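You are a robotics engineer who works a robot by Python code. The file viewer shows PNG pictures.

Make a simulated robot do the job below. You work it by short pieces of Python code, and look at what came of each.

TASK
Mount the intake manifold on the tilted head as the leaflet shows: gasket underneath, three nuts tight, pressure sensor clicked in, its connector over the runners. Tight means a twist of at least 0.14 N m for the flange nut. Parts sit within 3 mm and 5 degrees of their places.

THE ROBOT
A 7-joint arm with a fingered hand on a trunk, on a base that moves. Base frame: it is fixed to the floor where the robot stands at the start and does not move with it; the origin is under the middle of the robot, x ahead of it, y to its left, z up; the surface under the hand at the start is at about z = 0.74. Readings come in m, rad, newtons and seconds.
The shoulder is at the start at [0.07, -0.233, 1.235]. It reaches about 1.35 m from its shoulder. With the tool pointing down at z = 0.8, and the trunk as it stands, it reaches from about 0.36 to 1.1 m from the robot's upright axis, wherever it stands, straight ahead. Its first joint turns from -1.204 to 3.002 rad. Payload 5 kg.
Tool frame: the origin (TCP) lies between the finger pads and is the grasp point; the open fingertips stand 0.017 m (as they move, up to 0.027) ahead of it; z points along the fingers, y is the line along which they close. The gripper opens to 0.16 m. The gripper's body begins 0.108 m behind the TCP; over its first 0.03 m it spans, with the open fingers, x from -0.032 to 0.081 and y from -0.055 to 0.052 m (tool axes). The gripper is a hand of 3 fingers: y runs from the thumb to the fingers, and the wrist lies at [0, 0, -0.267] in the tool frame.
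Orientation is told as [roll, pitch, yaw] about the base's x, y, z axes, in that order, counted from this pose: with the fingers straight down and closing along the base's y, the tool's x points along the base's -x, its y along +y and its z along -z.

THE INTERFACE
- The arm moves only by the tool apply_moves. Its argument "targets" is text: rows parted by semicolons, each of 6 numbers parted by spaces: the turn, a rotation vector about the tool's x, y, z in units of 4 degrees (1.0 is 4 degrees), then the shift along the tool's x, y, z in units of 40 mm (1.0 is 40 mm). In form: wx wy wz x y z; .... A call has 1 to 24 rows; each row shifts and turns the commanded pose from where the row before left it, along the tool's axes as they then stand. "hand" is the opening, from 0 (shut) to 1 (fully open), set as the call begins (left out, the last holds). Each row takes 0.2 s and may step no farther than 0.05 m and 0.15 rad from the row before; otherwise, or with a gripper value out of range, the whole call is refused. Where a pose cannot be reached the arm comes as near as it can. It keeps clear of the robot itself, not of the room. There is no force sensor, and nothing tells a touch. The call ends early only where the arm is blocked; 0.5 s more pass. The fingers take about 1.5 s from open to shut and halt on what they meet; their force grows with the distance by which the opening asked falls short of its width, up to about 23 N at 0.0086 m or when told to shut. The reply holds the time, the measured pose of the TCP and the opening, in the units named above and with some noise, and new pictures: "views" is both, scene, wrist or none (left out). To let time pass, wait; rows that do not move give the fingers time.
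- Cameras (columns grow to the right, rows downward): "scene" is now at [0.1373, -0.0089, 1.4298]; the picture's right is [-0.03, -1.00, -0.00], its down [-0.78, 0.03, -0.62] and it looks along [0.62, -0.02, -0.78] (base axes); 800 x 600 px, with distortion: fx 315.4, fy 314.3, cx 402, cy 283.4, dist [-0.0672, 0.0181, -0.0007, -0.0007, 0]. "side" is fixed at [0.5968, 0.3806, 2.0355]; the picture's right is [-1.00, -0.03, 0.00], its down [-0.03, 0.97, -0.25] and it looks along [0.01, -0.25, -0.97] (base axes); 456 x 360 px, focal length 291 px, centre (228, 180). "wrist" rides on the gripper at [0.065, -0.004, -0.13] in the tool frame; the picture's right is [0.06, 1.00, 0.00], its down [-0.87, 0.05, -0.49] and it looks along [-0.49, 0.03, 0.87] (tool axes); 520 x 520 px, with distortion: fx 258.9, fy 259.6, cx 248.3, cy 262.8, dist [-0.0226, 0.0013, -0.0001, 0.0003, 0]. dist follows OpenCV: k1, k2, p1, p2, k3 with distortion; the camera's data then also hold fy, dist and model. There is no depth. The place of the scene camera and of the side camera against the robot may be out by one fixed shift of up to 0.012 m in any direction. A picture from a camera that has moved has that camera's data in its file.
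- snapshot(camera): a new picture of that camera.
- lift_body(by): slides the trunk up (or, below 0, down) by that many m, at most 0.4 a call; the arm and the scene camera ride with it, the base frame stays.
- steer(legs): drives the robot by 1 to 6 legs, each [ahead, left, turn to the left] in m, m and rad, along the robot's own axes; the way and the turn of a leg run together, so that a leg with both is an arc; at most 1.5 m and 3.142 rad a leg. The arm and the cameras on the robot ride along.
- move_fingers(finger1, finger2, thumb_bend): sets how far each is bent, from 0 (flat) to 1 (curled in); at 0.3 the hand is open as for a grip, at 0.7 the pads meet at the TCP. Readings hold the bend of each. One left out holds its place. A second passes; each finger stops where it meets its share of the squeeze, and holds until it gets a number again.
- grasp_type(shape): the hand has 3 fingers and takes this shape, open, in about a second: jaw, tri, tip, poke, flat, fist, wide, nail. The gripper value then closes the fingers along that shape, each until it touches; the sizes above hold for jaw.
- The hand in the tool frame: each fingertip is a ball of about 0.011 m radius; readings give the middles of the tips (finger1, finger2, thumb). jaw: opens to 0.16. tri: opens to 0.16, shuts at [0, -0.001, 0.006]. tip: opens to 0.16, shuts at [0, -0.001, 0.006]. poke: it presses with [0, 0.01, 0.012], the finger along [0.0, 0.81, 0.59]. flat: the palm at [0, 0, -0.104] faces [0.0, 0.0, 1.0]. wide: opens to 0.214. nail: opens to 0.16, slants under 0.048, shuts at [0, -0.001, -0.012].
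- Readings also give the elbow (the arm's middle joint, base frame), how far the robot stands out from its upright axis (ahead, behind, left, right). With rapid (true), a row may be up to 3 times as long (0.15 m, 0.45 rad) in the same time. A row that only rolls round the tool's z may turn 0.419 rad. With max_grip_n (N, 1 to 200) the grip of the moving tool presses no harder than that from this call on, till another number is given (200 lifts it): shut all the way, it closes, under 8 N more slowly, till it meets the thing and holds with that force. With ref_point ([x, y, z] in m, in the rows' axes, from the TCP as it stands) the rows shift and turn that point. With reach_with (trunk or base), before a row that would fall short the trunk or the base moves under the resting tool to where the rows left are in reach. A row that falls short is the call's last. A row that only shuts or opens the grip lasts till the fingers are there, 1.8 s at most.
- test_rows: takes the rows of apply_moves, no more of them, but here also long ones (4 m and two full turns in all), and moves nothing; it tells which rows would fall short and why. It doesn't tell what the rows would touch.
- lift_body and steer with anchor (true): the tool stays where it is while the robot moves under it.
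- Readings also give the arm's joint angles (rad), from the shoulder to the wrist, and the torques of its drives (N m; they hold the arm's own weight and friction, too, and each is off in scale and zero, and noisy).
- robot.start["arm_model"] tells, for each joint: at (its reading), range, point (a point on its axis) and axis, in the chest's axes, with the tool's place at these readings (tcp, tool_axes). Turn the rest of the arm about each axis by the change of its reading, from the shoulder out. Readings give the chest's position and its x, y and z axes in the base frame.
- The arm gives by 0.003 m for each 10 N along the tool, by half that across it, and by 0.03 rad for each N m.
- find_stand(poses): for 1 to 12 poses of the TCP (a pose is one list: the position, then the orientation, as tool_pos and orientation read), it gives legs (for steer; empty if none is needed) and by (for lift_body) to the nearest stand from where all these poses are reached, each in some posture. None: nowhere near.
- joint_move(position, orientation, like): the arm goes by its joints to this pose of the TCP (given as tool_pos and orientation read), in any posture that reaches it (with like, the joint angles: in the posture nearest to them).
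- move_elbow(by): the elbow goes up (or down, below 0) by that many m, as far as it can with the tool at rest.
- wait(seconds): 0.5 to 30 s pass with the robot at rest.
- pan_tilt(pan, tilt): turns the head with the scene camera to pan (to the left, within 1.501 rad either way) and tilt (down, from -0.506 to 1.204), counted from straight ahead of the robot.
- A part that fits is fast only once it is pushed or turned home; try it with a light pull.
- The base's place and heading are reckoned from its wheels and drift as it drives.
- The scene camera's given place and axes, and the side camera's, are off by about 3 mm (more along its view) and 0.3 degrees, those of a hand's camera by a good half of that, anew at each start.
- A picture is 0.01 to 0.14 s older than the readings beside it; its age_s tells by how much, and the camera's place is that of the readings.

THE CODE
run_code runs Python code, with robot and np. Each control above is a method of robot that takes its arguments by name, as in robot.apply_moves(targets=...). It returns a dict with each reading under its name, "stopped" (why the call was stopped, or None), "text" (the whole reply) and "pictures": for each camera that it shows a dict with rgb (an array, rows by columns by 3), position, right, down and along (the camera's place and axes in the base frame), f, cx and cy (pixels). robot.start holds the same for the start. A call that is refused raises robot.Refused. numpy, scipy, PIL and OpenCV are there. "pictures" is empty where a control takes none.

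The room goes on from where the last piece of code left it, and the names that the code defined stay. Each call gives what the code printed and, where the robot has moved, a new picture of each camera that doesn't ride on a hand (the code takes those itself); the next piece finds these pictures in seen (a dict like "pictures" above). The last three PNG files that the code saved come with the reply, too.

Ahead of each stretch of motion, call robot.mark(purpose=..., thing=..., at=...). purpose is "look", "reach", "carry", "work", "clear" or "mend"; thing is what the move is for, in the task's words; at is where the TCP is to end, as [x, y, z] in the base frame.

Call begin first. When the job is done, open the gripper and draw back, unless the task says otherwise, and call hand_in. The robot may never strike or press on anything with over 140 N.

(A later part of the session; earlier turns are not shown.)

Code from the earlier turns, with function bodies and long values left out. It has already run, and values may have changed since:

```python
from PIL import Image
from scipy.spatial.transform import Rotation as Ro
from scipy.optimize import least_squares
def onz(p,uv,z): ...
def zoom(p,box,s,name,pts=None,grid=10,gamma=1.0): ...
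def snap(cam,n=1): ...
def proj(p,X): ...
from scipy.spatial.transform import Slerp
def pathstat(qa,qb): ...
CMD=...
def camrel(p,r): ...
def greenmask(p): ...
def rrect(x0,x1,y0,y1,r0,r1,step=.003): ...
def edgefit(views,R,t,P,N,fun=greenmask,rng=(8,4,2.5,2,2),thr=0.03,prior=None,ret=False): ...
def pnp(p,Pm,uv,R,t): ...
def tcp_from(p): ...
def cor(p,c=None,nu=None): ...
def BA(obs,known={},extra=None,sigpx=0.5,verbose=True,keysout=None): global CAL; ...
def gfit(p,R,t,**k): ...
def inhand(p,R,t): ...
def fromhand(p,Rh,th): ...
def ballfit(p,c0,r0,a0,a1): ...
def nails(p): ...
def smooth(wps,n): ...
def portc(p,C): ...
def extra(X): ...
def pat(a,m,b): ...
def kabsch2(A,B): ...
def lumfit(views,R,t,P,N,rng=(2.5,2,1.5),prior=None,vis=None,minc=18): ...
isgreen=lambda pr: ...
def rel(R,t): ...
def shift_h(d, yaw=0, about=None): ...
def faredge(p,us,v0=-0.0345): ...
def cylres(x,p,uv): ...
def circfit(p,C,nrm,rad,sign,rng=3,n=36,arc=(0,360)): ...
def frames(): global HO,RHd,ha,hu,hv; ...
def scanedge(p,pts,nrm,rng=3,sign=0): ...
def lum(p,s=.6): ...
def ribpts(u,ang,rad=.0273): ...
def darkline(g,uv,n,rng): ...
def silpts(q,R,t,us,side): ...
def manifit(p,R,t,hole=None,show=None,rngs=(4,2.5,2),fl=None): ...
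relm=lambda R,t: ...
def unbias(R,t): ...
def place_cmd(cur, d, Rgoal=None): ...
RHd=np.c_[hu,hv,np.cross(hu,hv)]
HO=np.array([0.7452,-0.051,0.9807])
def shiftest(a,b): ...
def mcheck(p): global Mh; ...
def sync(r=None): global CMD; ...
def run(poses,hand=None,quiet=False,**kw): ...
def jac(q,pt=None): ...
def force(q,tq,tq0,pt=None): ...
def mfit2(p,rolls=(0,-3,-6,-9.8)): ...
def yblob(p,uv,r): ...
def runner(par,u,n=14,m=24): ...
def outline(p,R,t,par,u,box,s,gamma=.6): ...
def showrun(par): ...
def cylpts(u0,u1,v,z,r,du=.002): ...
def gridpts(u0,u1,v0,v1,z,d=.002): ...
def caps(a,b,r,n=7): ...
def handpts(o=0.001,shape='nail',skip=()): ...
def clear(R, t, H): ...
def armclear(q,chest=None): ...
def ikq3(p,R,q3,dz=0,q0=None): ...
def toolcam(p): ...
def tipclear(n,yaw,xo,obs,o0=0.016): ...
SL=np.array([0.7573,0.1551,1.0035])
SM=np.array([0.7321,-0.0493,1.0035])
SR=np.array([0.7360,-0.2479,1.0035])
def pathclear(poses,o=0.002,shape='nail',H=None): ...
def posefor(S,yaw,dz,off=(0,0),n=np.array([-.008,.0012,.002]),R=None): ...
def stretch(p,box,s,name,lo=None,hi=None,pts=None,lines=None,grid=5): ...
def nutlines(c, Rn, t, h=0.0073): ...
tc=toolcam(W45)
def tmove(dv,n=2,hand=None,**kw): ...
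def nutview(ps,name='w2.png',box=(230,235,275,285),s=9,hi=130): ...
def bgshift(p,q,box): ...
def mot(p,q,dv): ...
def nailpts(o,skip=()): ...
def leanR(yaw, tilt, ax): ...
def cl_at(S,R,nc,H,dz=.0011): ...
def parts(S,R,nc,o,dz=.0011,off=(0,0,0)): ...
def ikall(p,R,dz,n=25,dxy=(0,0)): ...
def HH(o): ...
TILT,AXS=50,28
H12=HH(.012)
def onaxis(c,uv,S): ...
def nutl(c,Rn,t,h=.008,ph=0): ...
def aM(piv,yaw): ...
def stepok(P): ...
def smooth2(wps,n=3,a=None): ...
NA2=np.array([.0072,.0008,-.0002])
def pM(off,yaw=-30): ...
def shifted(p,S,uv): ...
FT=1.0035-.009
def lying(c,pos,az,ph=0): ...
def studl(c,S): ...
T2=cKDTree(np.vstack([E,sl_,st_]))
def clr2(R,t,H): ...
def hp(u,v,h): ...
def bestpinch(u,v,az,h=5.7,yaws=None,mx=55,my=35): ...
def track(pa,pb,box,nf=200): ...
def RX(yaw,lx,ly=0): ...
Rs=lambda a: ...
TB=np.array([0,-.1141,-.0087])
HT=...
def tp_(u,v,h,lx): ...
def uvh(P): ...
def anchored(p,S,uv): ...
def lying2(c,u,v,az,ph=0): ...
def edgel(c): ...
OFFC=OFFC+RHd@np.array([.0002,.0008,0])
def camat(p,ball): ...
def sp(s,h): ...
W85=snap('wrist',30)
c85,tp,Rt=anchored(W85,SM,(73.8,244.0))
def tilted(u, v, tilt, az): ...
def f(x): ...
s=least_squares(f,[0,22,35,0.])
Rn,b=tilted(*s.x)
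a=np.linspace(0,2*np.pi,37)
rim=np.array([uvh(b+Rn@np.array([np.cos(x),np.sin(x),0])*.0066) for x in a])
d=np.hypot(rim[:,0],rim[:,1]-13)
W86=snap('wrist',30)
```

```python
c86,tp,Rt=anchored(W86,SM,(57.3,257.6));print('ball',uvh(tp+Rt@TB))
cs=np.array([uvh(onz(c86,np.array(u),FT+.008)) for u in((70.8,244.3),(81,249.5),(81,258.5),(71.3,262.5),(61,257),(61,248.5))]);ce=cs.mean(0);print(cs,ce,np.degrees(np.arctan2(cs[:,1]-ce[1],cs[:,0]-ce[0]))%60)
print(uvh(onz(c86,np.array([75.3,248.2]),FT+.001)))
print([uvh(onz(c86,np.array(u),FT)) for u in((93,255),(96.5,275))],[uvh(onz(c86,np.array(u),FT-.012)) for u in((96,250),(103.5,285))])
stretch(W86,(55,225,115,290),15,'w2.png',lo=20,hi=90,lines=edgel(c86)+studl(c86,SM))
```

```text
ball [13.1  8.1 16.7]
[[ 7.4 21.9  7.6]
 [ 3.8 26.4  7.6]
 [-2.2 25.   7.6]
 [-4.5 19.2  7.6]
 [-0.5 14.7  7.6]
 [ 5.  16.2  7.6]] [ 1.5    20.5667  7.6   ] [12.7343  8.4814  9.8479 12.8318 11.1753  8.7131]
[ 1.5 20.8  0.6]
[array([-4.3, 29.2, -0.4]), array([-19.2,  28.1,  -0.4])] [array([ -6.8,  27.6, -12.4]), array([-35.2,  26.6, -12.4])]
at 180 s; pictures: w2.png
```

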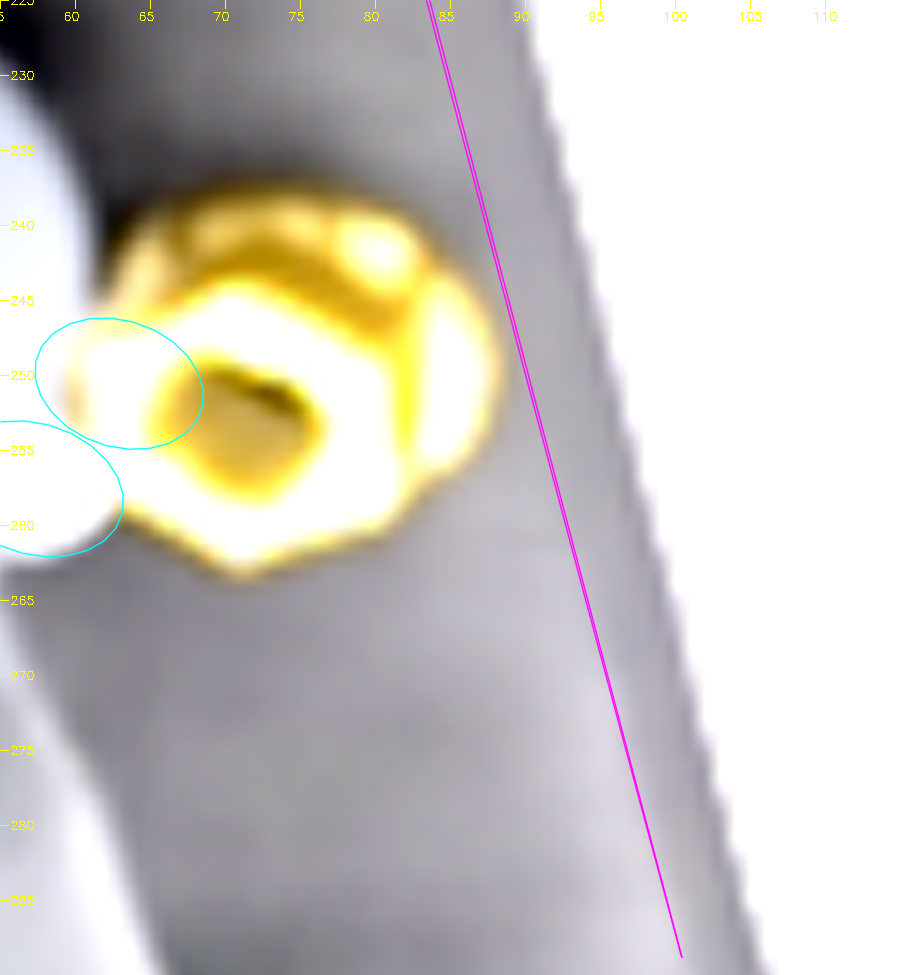

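```python
r=run(smooth2([tp_(10,11.5,21.5,-14),tp_(4,19,22.5,-14),tp_(1.7,22.3,21.5,-14),tp_(1.6,22.5,19.8,-14)],6))
W87=snap('wrist',20);T87=r['joint torques']
r=run([tp_(1.6,22.5,18.3,-14)])
W88=snap('wrist',20)
def bgs(p,q,dv,box=(85,190,200,320),h=-12):
    uv=np.array([(box[0]+box[2])/2,(box[1]+box[3])/2.]);c=cor(p);P=onz(c,uv,FT+h*1e-3)
    print(bgshift(p,q,box),(proj(c,P-RHd@np.array([dv[0],dv[1],-dv[2]])*1e-3)-uv).round(2),'thumb',bgshift(p,q,(5,228,50,290)))
bgs(W87,W88,[0,0,-1.5])
Image.fromarray(np.hstack([stretch(p,(30,212,90,270),10,None,hi=200) for p in(W87,W88)])).save('w2.png')
```

```text
t 181.5 pos [0.6086, -0.0362, 1.0338] ori [13.69 -0.11 83.65] w 0.1047 stopped None
  err mm [-0.6 -1.  -3.1] deg [ 0.08 -0.32  0.1 ] q [1.888, 0.386, -2.105, 1.976, -1.065, 0.347, 0.084]
  tips [[0.0151, 0.0046, -0.0129], [-0.0149, 0.0051, -0.0139], [-0.0001, -0.1136, -0.01]] tq [48.46, 0.0, 17.28, -1.48, 0.23, 0.56, 0.09]
t 181.9 pos [0.6095, -0.0371, 1.0328] ori [13.69 -0.11 83.65] w 0.1047 stopped None
  err mm [ 0.3 -1.9 -2.6] deg [ 0.08 -0.32  0.1 ] q [1.887, 0.386, -2.105, 1.974, -1.063, 0.347, 0.082]
  tips [[0.0151, 0.0046, -0.0129], [-0.0149, 0.0051, -0.0139], [-0.0001, -0.1136, -0.01]] tq [48.49, 0.01, 16.62, -1.6, 0.28, 0.43, 0.08]
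(array([-0.02,  0.85]), 0.996) [-0.23  0.97] thumb (array([-0.01, -0.  ]), 0.999)
at 182 s; pictures: scene, side, w2.png
```

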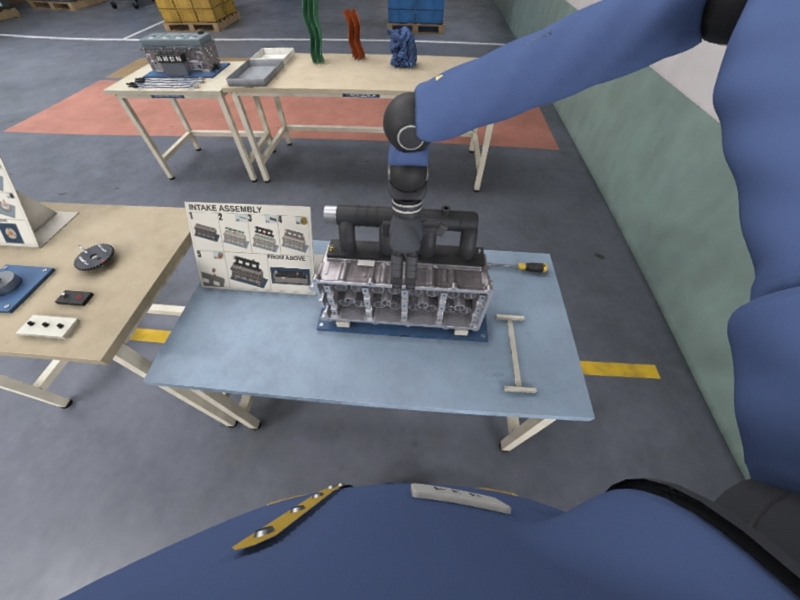

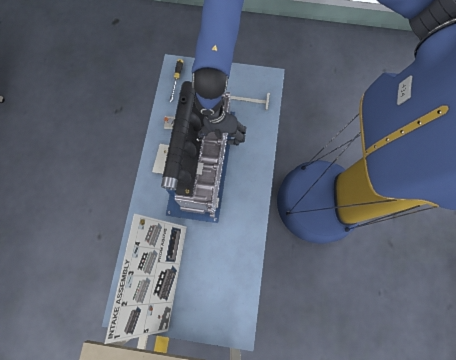

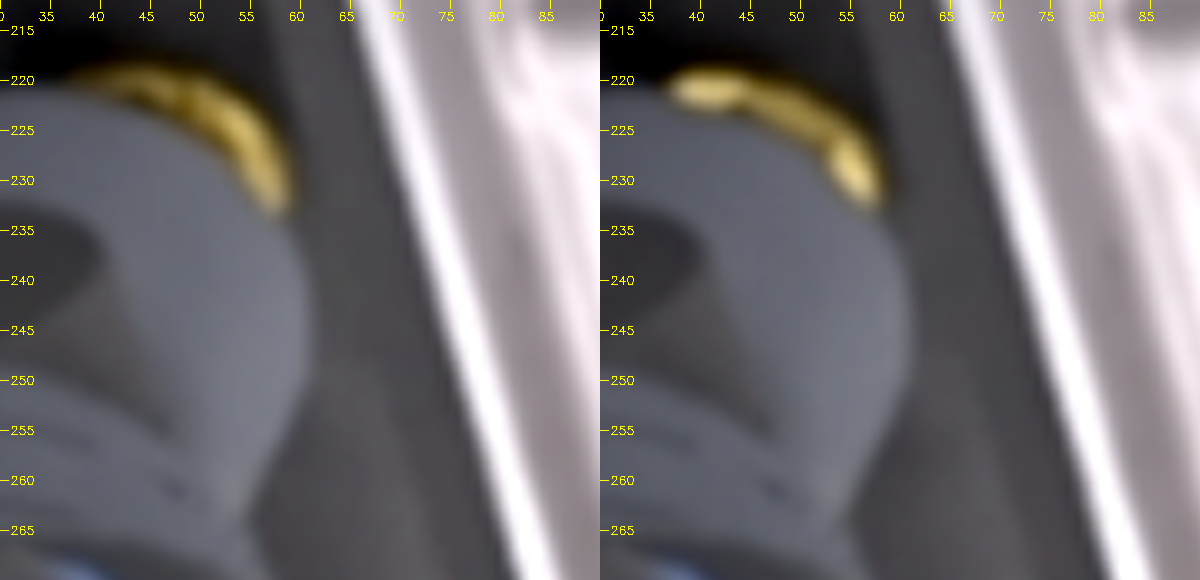

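```python
r=run([tp_(1.6,22.7,17.7,-14),tp_(1.6,25.2,17.7,-14)])
W89=snap('wrist',20)
bgs(W88,W89,[0,2.7,-.6])
Image.fromarray(np.hstack([stretch(p,(30,212,90,270),10,None,hi=200) for p in(W88,W89)])).save('w2.png')
```

```text
t 182.8 pos [0.6071, -0.0373, 1.0319] ori [13.35 -0.17 83.59] w 0.1021 stopped None
  err mm [ 0.6 -2.4 -2.9] deg [ 0.1  -0.67  0.04] q [1.887, 0.386, -2.105, 1.979, -1.063, 0.34, 0.086]
  tips [[0.0151, 0.0046, -0.0129], [-0.0149, 0.0051, -0.0139], [0.0004, -0.111, -0.0079]] tq [47.18, 0.08, 16.3, -0.35, 0.14, 0.87, 0.09]
(array([-1.56,  0.05]), 0.995) [-4.05  0.6 ] thumb (array([ 5.8 , -1.49]), 0.84)
at 183 s; pictures: scene, side, w2.png
```

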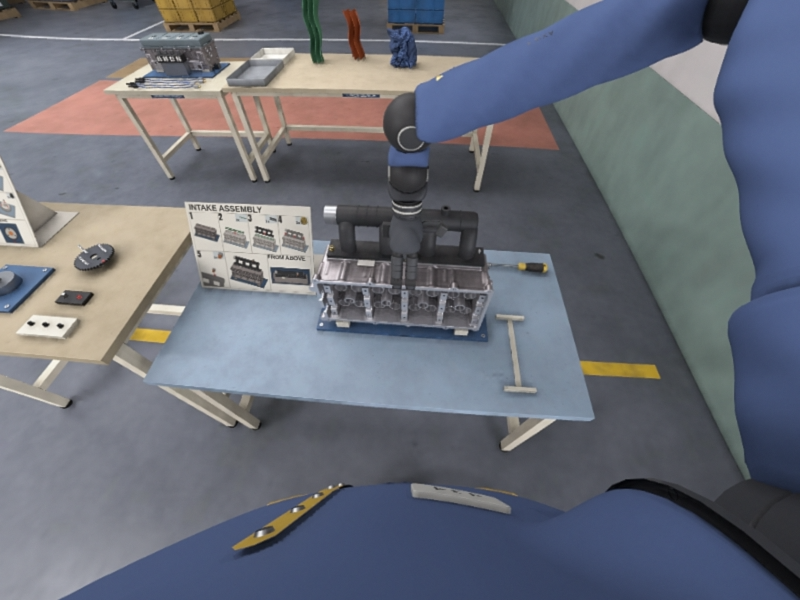

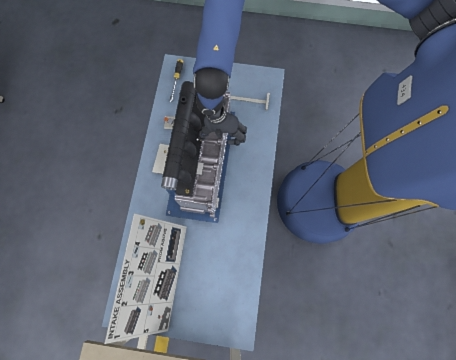

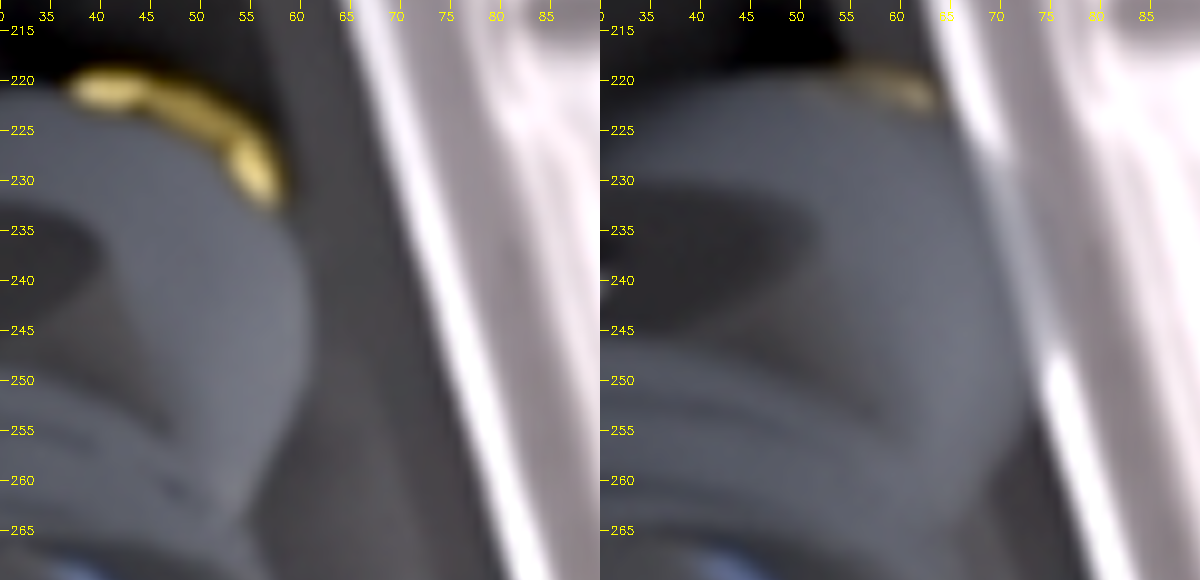

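```python
W90=snap('wrist',1);W91=snap('wrist',20);D91=snap('side',10);S91=snap('scene',10)
Image.fromarray(np.hstack([stretch(p,(10,190,130,310),5,None,hi=200,grid=10) for p in(W90,W91)])).save('w2.png')
stretch(S91,(390,235,430,285),18,'s.png',hi=200)
stretch(D91,(180,120,220,160),20,'d.png',hi=200,pts=proj(cor(D91),[SM]))
```

```text
at 183 s; pictures: w2.png, s.png, d.png
```

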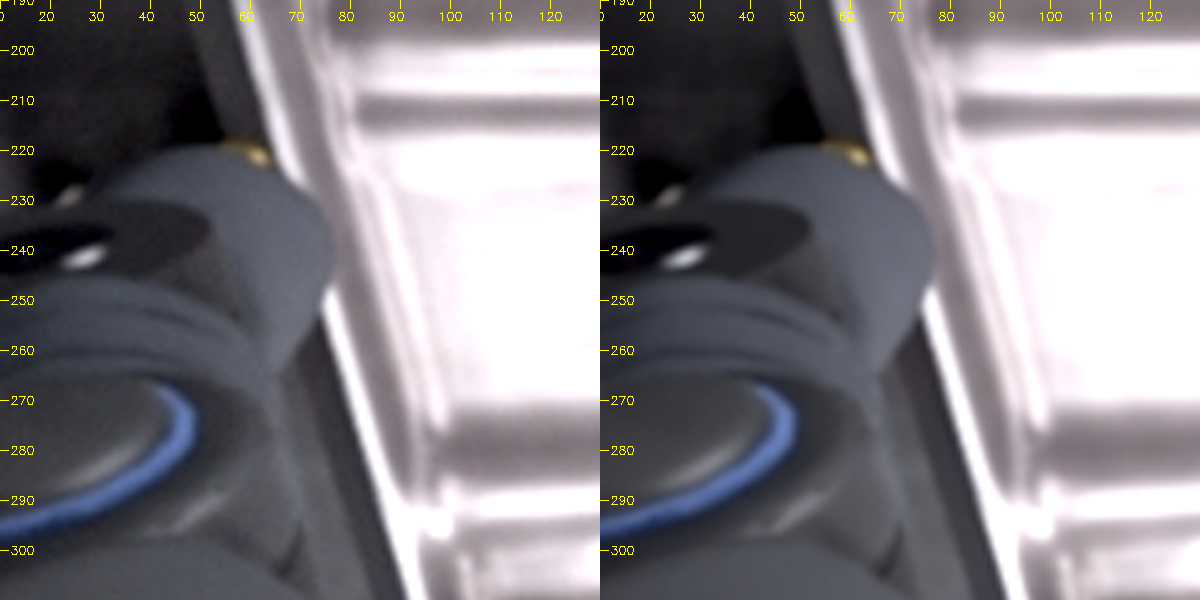

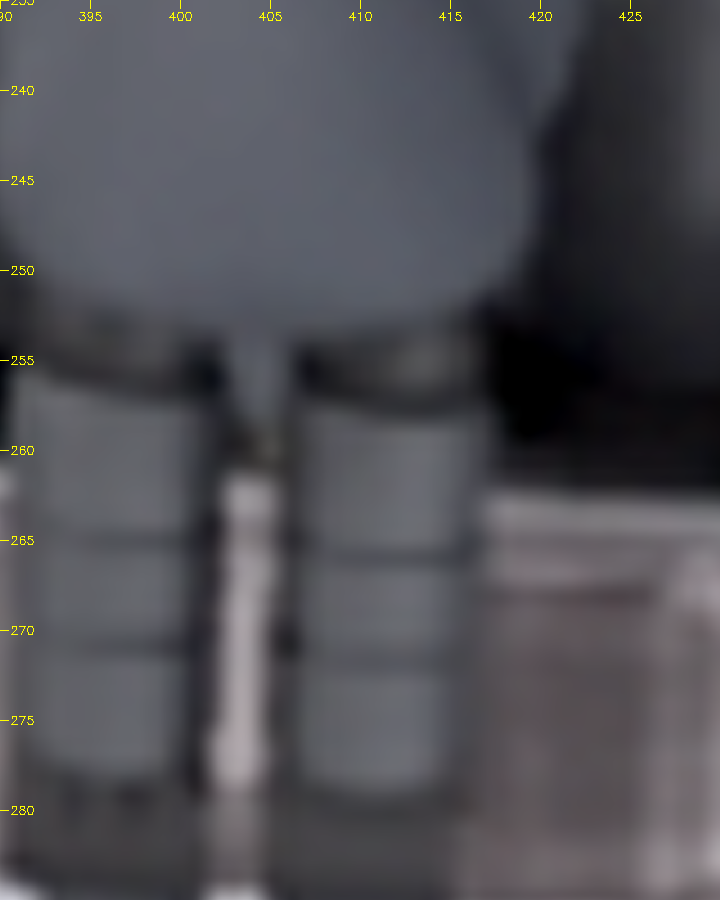

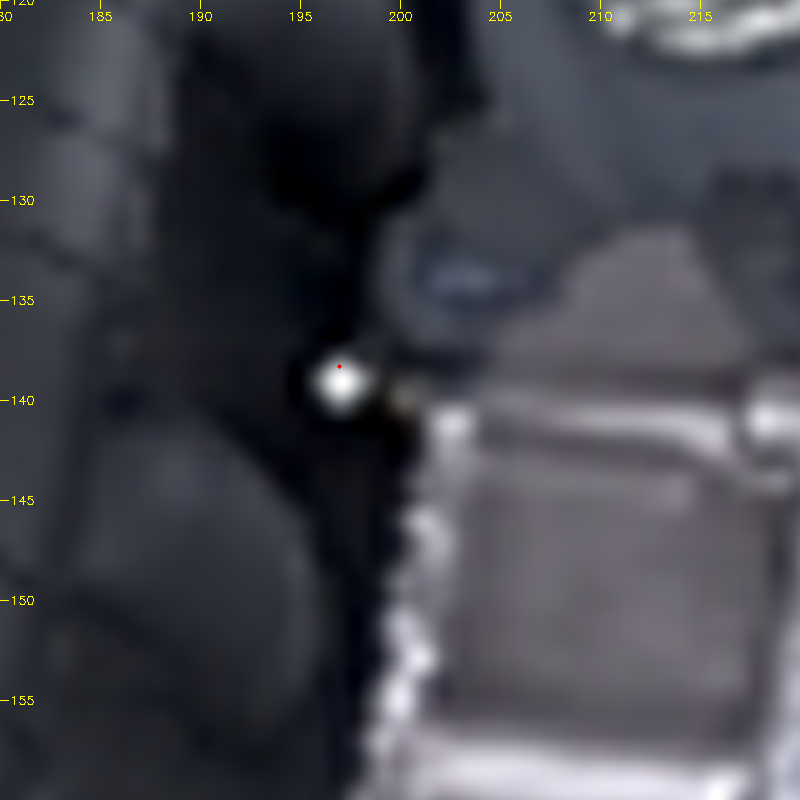

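```python
r=run([tp_(1.6,23.7,18.0,-14)]);print(r['bend'])
W92=snap('wrist',8);D92=snap('side',10)
r=run([tp_(1.6,23.5,20,-14),tp_(1.6,23.3,23,-14),tp_(3,20,27,-14),tp_(6,10,29,-14),tp_(8,3,29,-14)]);print(r['bend'])
W93=snap('wrist',20)
Image.fromarray(np.hstack([stretch(p,(20,195,125,290),5.5,None,hi=200,grid=10) for p in(W92,W93)])).save('w2.png')
```

```text
t 183.8 pos [0.6076, -0.0375, 1.0315] ori [13.29 -0.06 83.71] w 0.1046 stopped None
  err mm [-0.4 -2.4 -3.6] deg [-0.02 -0.71  0.16] q [1.887, 0.386, -2.105, 1.979, -1.065, 0.339, 0.086]
  tips [[0.0151, 0.0046, -0.0129], [-0.0149, 0.0051, -0.0139], [-0.0002, -0.114, -0.0095]] tq [48.67, 0.42, 16.85, -1.55, 0.07, 0.49, 0.04]
[0.77, 0.76, 0.0]
t 185.3 pos [0.6285, -0.0465, 1.0429] ori [13.69 -0.17 83.59] w 0.1051 stopped None
  err mm [ 0.6 -2.7 -3.2] deg [ 0.14 -0.32  0.04] q [1.908, 0.391, -2.117, 1.941, -1.07, 0.382, 0.044]
  tips [[0.0151, 0.0046, -0.0129], [-0.0149, 0.0051, -0.0139], [0.0001, -0.1148, -0.0097]] tq [49.57, -0.57, 17.42, -2.01, 0.01, 0.47, 0.09]
[0.77, 0.76, 0.0]
at 185 s; pictures: scene, side, w2.png
```

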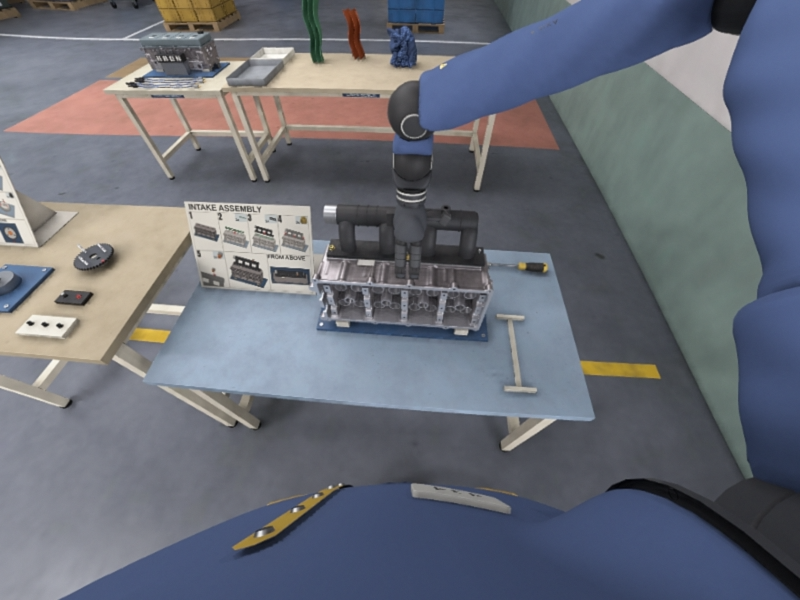

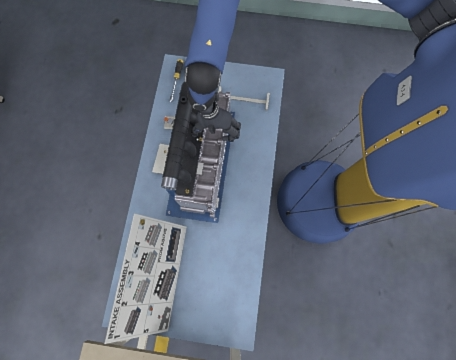

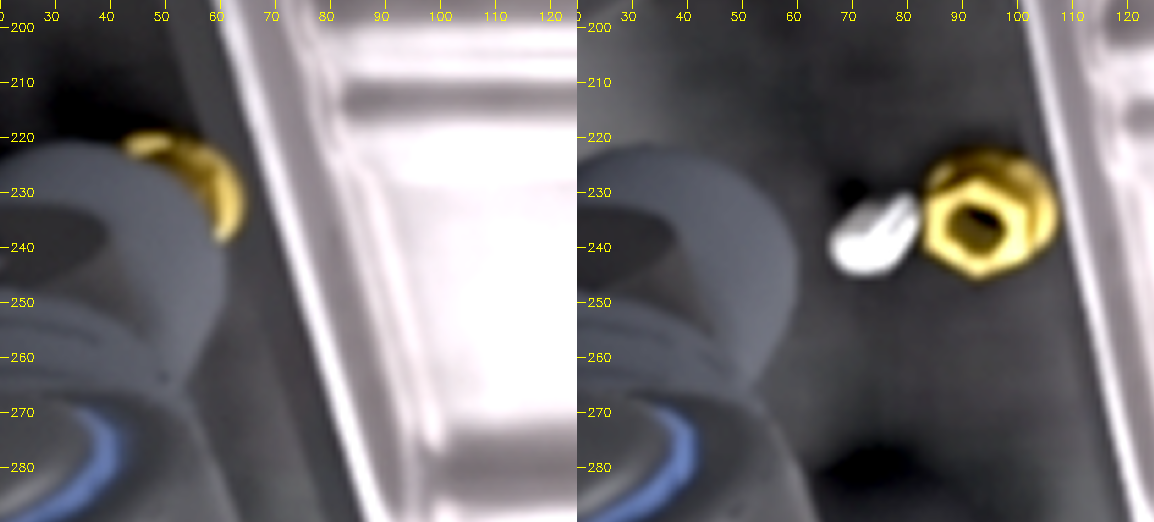

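```python
W93=snap('wrist',40)
c93,tp,Rt=anchored(W93,SM,(72.0,240.4))
stretch(W93,(60,215,115,255),18,'w2.png',hi=230,lines=studl(c93,SM)+edgel(c93))
cs=np.array([uvh(onz(c93,np.array(u),FT+.0084)) for u in((92.5,227.5),(102,232.3),(102.2,241),(93,245.6),(83.2,240.5),(83.3,231.7))]);ce=cs.mean(0);print(ce,np.degrees(np.arctan2(cs[:,1]-ce[1],cs[:,0]-ce[0]))%60)
def wide(o,w=.0075):
    N=[]
    for x,sg in((.015,1),(-.015,1),(0,-1)):
        for dx in np.linspace(-w+.001,w-.001,5):N.append([x+dx,sg*(o/2+.0058),-.0005,.001])
    return np.vstack([handpts(o,'nail'),N])
def per(R,t,H):
    d,_=T2.query((H[:,:3]@R.T+t-HO)@RHd);d=(d-H[:,3])*1e3
    m=[(H[:,0]>.007)&(H[:,1]>0)&(H[:,2]>-.003),(H[:,0]>.007)&(H[:,1]>0)&(H[:,2]<=-.003),(H[:,0]<-.007)&(H[:,1]>0),(H[:,1]<0)&(H[:,2]>-.003),(H[:,1]<0)&(H[:,2]<=-.003)]
    return [round(float(d[k].min()),1) for k in m]
print('nail1, finger1, finger2, thumbnail, thumb')
for y in range(-50,-5,6):
    R=leanR(y,-TILT,-AXS);t=hp(ce[0],ce[1],4.6)-R@NA2;t2=hp(0,13,9-2+4.6)-R@NA2
    print(y,per(R,t,wide(.007)),per(R,t,wide(.001)),'stud',per(R,t2,wide(.001)))
```

```text
[ 1.5833 25.1833  8.    ] [10.5142  5.7791  4.2807 10.6655  7.4595  6.7029]
nail1, finger1, finger2, thumbnail, thumb
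-50 [-0.4, 0.5, 5.6, 1.9, 4.7] [0.3, 1.2, 7.4, 1.9, 4.4] stud [3.2, -7.0, 0.5, 3.0, 6.4]
-44 [0.1, 2.3, 6.8, 1.3, 3.6] [0.2, 1.8, 8.2, 1.7, 3.7] stud [3.1, -4.0, 1.8, 3.0, 6.5]
-38 [-0.2, 2.9, 7.7, 0.9, 2.5] [0.7, 2.5, 7.9, 1.7, 2.9] stud [3.2, -0.7, 3.1, 3.0, 5.7]
-32 [0.9, 3.8, 8.4, 0.9, 1.5] [0.8, 3.3, 7.7, 1.9, 2.2] stud [3.2, 2.7, 4.1, 3.1, 4.1]
-26 [1.9, 4.6, 8.9, 1.0, 0.7] [1.1, 4.1, 7.6, 1.7, 1.5] stud [3.2, 6.0, 4.8, 3.0, 2.5]
-20 [2.3, 5.5, 8.7, 0.8, -0.1] [1.7, 4.8, 7.6, 1.8, 0.4] stud [3.1, 5.9, 5.6, 3.0, -1.8]
-14 [3.0, 6.3, 8.7, 0.9, -3.2] [2.4, 5.5, 7.7, 1.8, -2.3] stud [3.2, 5.9, 6.7, 3.0, -6.2]
-8 [3.8, 7.1, 8.7, 0.9, -4.9] [2.9, 6.1, 7.7, 1.7, -3.8] stud [3.1, 5.9, 8.2, 3.0, -10.3]
at 185 s; pictures: w2.png
```

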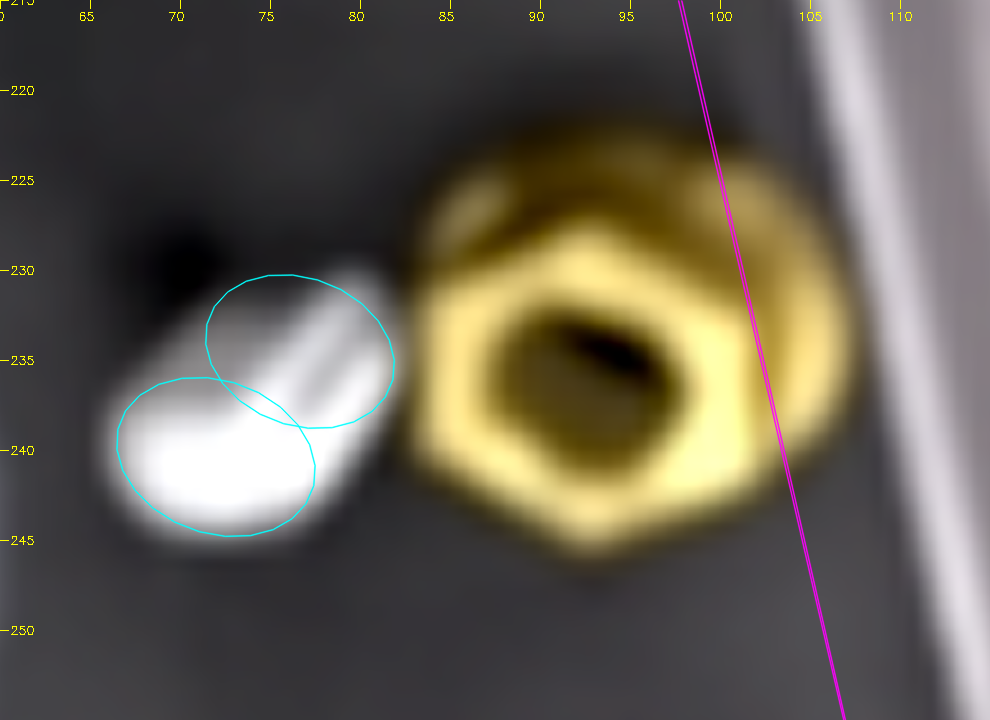

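```python
def realH(y1,y2,yt,w=.0075):
    P=[]
    for i,(x,sg,r,y) in enumerate(((.015,1,.0105,y1),(-.015,1,.0105,y2),(0,-1,.0118,yt))):
        o=2*(y-r);sk=tuple(j for j in range(3) if j!=i);h=handpts(o,'nail',sk);P.append(h[h[:,2]>-.125])
        P.append([[x+dx,sg*(y-(.0055 if sg>0 else .0065)),-.0005,.001] for dx in np.linspace(-w+.001,w-.001,5)])
    return np.vstack(P)
Hh=realH(.0118,.0078,.0128);Ho=realH(.0150,.0150,.0165)
for tilt in(45,50,55,60,65):
  for ax in(0,8,15,22):
    rows=[]
    for y in range(-36,10,2):
        R=leanR(y,-tilt,-ax);a=per(R,hp(0,13,9-2+4.2)-R@NA2,Hh);rows.append((min(a),y,a))
    b=max(rows);rows=[]
    for y in range(-46,20,2):
        R=leanR(y,-tilt,-ax);t=hp(ce[0],ce[1],4.2)-R@NA2;a=np.minimum(per(R,t,Hh),per(R,t,Ho));rows.append((y,a.min()))
    ok=[y for y,m in rows if m>=0.5]
    print(tilt,ax,'ytilt',round(float(np.degrees(np.arcsin(leanR(0,-tilt,-ax)[2,1]))),1),'stud',b,'strip',(min(ok),max(ok)) if ok else None,max(m for y,m in rows))
```

```text
45 0 ytilt 0.0 stud (-3.6, -6, [0.6, 3.9, -3.6, 4.2, -2.6]) strip (-4, 0) 0.8
45 8 ytilt 5.6 stud (-1.8, -12, [1.4, 5.0, -1.8, 3.8, -1.6]) strip (-14, -4) 1.1
45 15 ytilt 10.5 stud (-0.3, -18, [1.7, 5.0, -0.3, 3.5, 0.3]) strip (-22, -6) 1.5
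45 22 ytilt 15.4 stud (1.8, -24, [2.5, 3.4, 1.8, 3.3, 2.5]) strip (-26, -14) 1.1
50 0 ytilt 0.0 stud (-1.7, -6, [-0.1, 2.7, -1.7, 4.2, -1.3]) strip (2, 2) 0.6
50 8 ytilt 6.1 stud (-0.5, -12, [0.5, 3.9, 0.1, 3.8, -0.5]) strip (-16, -2) 0.9
50 15 ytilt 11.4 stud (1.1, -20, [1.1, 4.7, 1.6, 3.5, 2.5]) strip (-18, -6) 1.3
50 22 ytilt 16.7 stud (1.9, -24, [1.9, 4.8, 4.3, 3.2, 2.9]) strip (-22, -16) 0.8
55 0 ytilt 0.0 stud (-0.2, -6, [-0.2, 1.4, 0.1, 4.2, -0.1]) strip None 0.4
55 8 ytilt 6.5 stud (0.3, -12, [0.3, 2.7, 2.1, 3.8, 0.5]) strip (-4, 0) 0.7
55 15 ytilt 12.2 stud (0.6, -18, [0.6, 3.9, 4.1, 3.4, 1.8]) strip (-16, -8) 1.0
55 22 ytilt 17.9 stud (1.4, -22, [1.4, 5.2, 6.9, 3.1, 1.9]) strip None 0.4
60 0 ytilt 0.0 stud (0.1, -6, [0.3, 0.1, 2.0, 4.2, 1.1]) strip None 0.2
60 8 ytilt 6.9 stud (-0.0, -22, [-0.0, 1.5, 0.5, 3.8, 7.1]) strip None 0.4
60 15 ytilt 13.0 stud (0.3, -22, [0.3, 2.8, 4.9, 3.4, 5.2]) strip (-14, -10) 0.8
60 22 ytilt 18.9 stud (0.9, -28, [0.9, 4.2, 7.7, 3.1, 2.9]) strip None -0.0
65 0 ytilt 0.0 stud (-1.1, -6, [0.4, -1.1, 3.9, 4.2, 2.2]) strip None 0.1
65 8 ytilt 7.2 stud (0.3, -10, [0.4, 0.3, 7.2, 3.7, 0.6]) strip None 0.4
65 15 ytilt 13.6 stud (0.2, -18, [0.2, 1.7, 8.3, 3.3, 2.8]) strip (-12, -12) 0.5
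65 22 ytilt 19.8 stud (0.8, -34, [0.8, 1.4, 8.1, 3.1, 3.3]) strip None -0.0
at 185 s; pictures: none, as the robot has not moved
```

```python
AX2=17
NUTB=hp(ce[0],ce[1],4.1)
RN=leanR(-5,-TILT,-AX2)
OFFM=np.array([-.0003,.0012,.0030])
tN=NUTB+OFFM-RN@NA2
hov=tN-RN[:,2]*.013+[0,0,.004]
robot.mark(purpose='reach',thing='flange nut',at=tN.round(4).tolist())
P1=smooth2([tp_(8,20,48,-8),tp_(8,30,58,-2)],4)
print([round(float(clr2(R,p-OFFC,HT)[0])*1e3) for p,R in P1])
r=run(P1,quiet=True)
p0,R0=CMD[0].copy(),CMD[1].copy()
sl=Slerp([0,1],Ro.from_matrix([R0,RN]));Rs=lambda a:sl(a).as_matrix()
wps=[(p0+[0,0,.004],Rs(.3)),(hp(3,85,45),Rs(.7)),(hov-RN[:,2]*.02+[0,0,.004],Rs(.95)),(hov,RN)]
P=smooth2(wps,14);print(len(P),[round(float(clr2(R,p-OFFM,H12)[0])*1e3) for p,R in P],[round(float(clr2(R,p-OFFM,HT)[0])*1e3) for p,R in P[:8]])
r=run(P[:9],hand=0.010/0.16);print(r['shape']);Prest=P[9:]
```

```text
[14, 20, 26, 28]
16 [84, 84, 85, 87, 91, 91, 86, 79, 66, 55, 47, 40, 32, 23, 14, 10] [28, 26, 22, 21, 25, 30, 32, 30]
t 188.7 pos [0.6392, -0.0446, 1.0404] ori [ -0.86 -30.54  34.84] w 0.0777 stopped None
  err mm [ 1.2 -2.  -4.1] deg [-0.09 -0.08 -0.03] q [1.81, 0.616, -2.082, 2.328, -0.871, -0.564, 0.932]
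  tips [[0.0143, 0.0166, -0.0115], [-0.0148, 0.0155, -0.0126], [0.0002, -0.0727, 0.0045]] tq [41.96, -1.26, 16.3, 2.55, 1.13, -0.52, 0.0]
nail
at 189 s; pictures: scene, side
```

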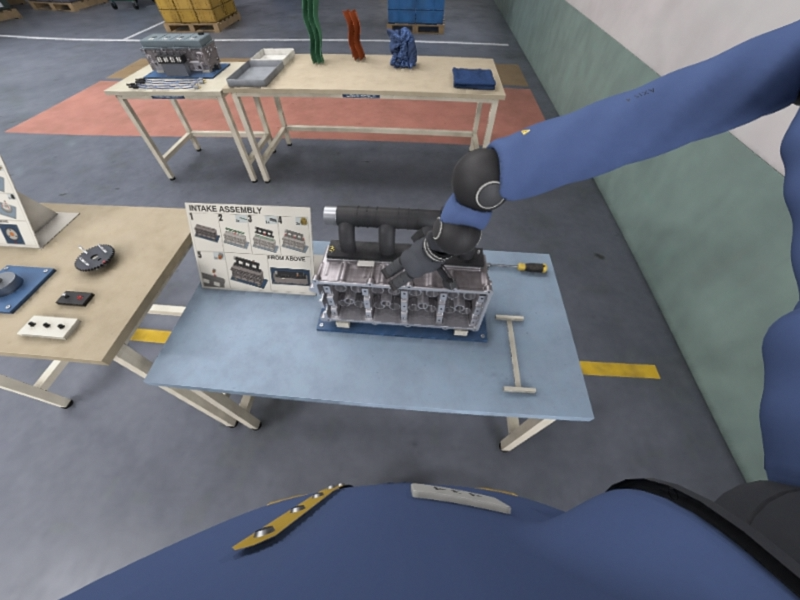

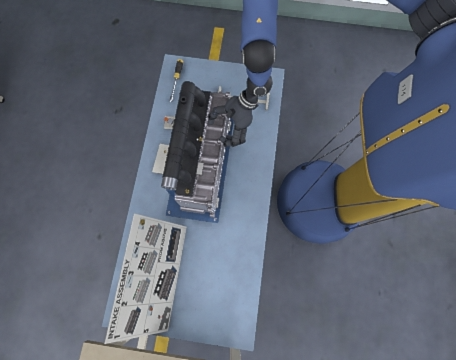

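```python
r=run([tuple(CMD)],hand=0.010/0.16);print(r['shape'],r['bend'])
W94=snap('wrist',4);zoom(W94,(0,0,520,520),1.6,'w.png',grid=40,gamma=.6)
```

```text
t 192.0 pos [0.6404, -0.0423, 1.0409] ori [ -0.86 -30.71  35.12] w 0.077 stopped None
  err mm [ 2.4  0.3 -3.6] deg [ 0.   -0.22  0.26] q [1.81, 0.616, -2.082, 2.327, -0.869, -0.564, 0.929]
  tips [[0.0152, 0.0151, -0.0125], [-0.0148, 0.0155, -0.0126], [-0.0008, -0.0722, 0.0048]] tq [42.09, -2.24, 16.48, 1.93, 0.98, -0.53, 0.16]
nail [0.73, 0.73, 0.35]
at 192 s; pictures: scene, side, w.png
```

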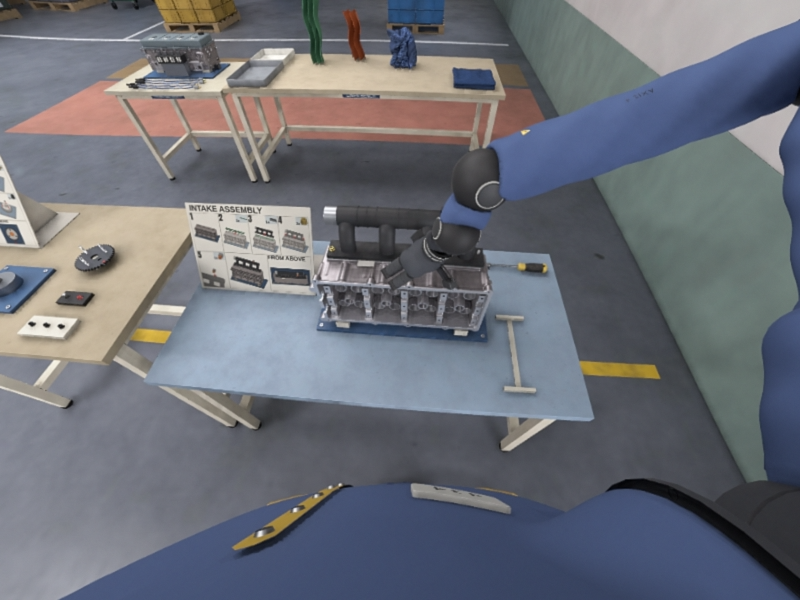

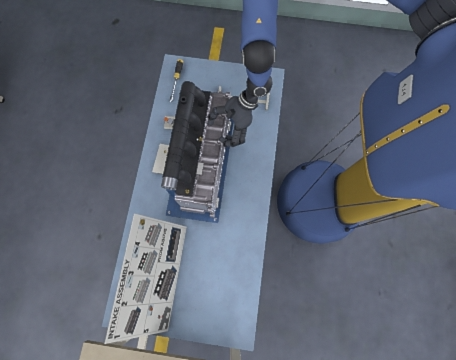

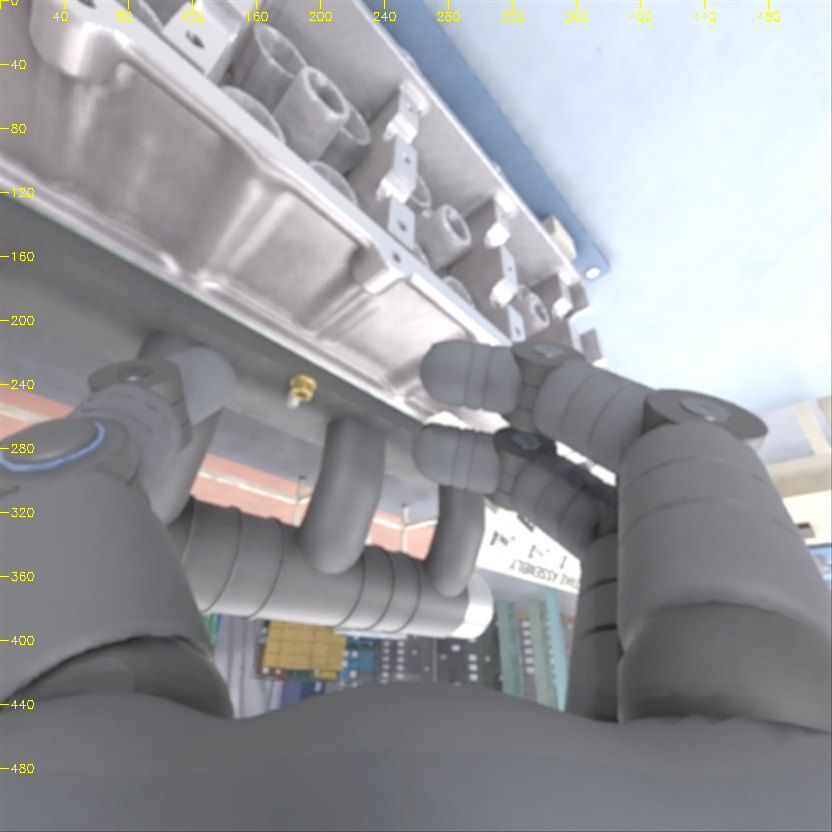

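```python
Hopen=np.vstack([handpts(.16,'jaw'),caps([0,-.1,-.05],[0,-.092,.005],.014,5),caps([.015,.1,-.05],[.015,.092,.005],.014,5),caps([-.015,.1,-.05],[-.015,.092,.005],.014,5)])
print(clr2(CMD[1],CMD[0]-OFFM,Hopen)[0])
r=robot.grasp_type(shape='nail');LAST=r;print(r['fingertips'])
r=run([tuple(CMD)],hand=0.010/0.16)
```

```text
0.021252486294613675
[[0.0153, 0.0853, 0.0067], [-0.0151, 0.0855, 0.008], [0.0, -0.0908, 0.0052]]
t 198.2 pos [0.6404, -0.0424, 1.041] ori [ -0.97 -30.71  35.12] w 0.0101 stopped None
  err mm [ 2.4  0.2 -3.5] deg [-0.08 -0.27  0.2 ] q [1.81, 0.616, -2.082, 2.327, -0.869, -0.565, 0.929]
  tips [[0.0146, 0.0152, -0.0118], [-0.0152, 0.0141, -0.0114], [-0.0002, -0.0167, -0.013]] tq [42.2, -1.35, 16.49, 2.11, 1.18, -0.56, 0.06]
at 198 s; pictures: scene, side
```

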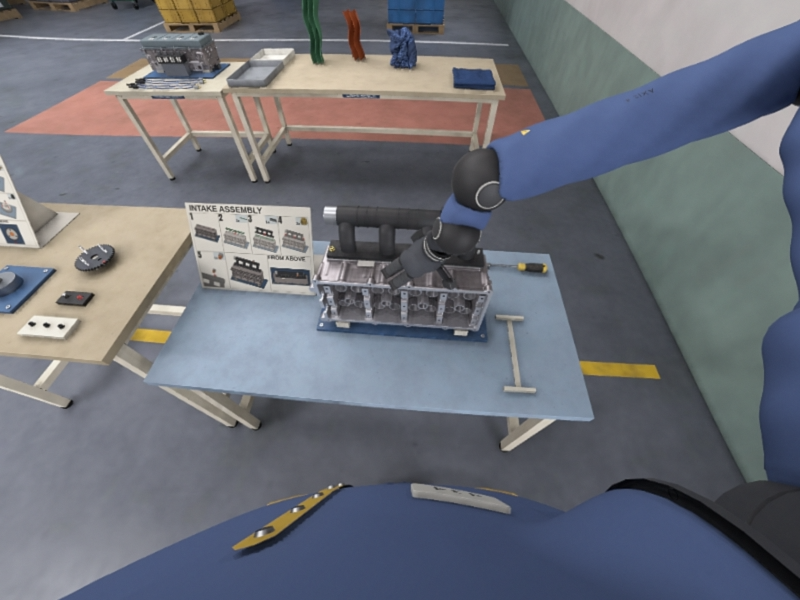

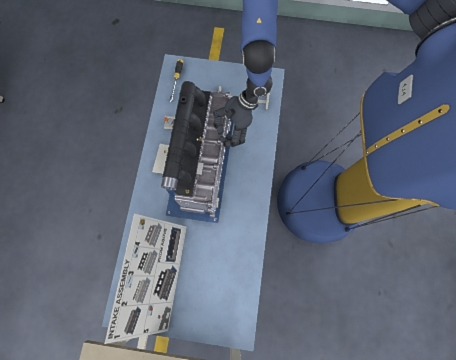

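```python
r=run(smooth2(wps[1:],8))
W95=snap('wrist',30);c=cor(W95)
zoom(W95,(0,0,520,520),2,'w.png',pts=proj(c,[SL,SM,SR]),grid=40,gamma=.6)
stretch(W95,(222,190,285,255),15,'w2.png',hi=170,pts=np.vstack([proj(c,[SM]),proj(tc,[RN.T@(NUTB+OFFM-CMD[0])])]))
```

```text
t 200.8 pos [0.7161, -0.0533, 1.0179] ori [ 19.6  -47.56 -13.29] w 0.0101 stopped None
  err mm [ 1.2 -0.8 -1.4] deg [ 0.15 -0.5   0.43] q [1.66, 0.553, -2.101, 2.264, -0.887, -1.107, 1.541]
  tips [[0.0146, 0.0152, -0.0118], [-0.0152, 0.0141, -0.0114], [-0.0002, -0.0167, -0.013]] tq [44.39, -0.37, 16.17, 4.81, 0.71, -1.14, 0.09]
at 201 s; pictures: scene, side, w.png, w2.png
```

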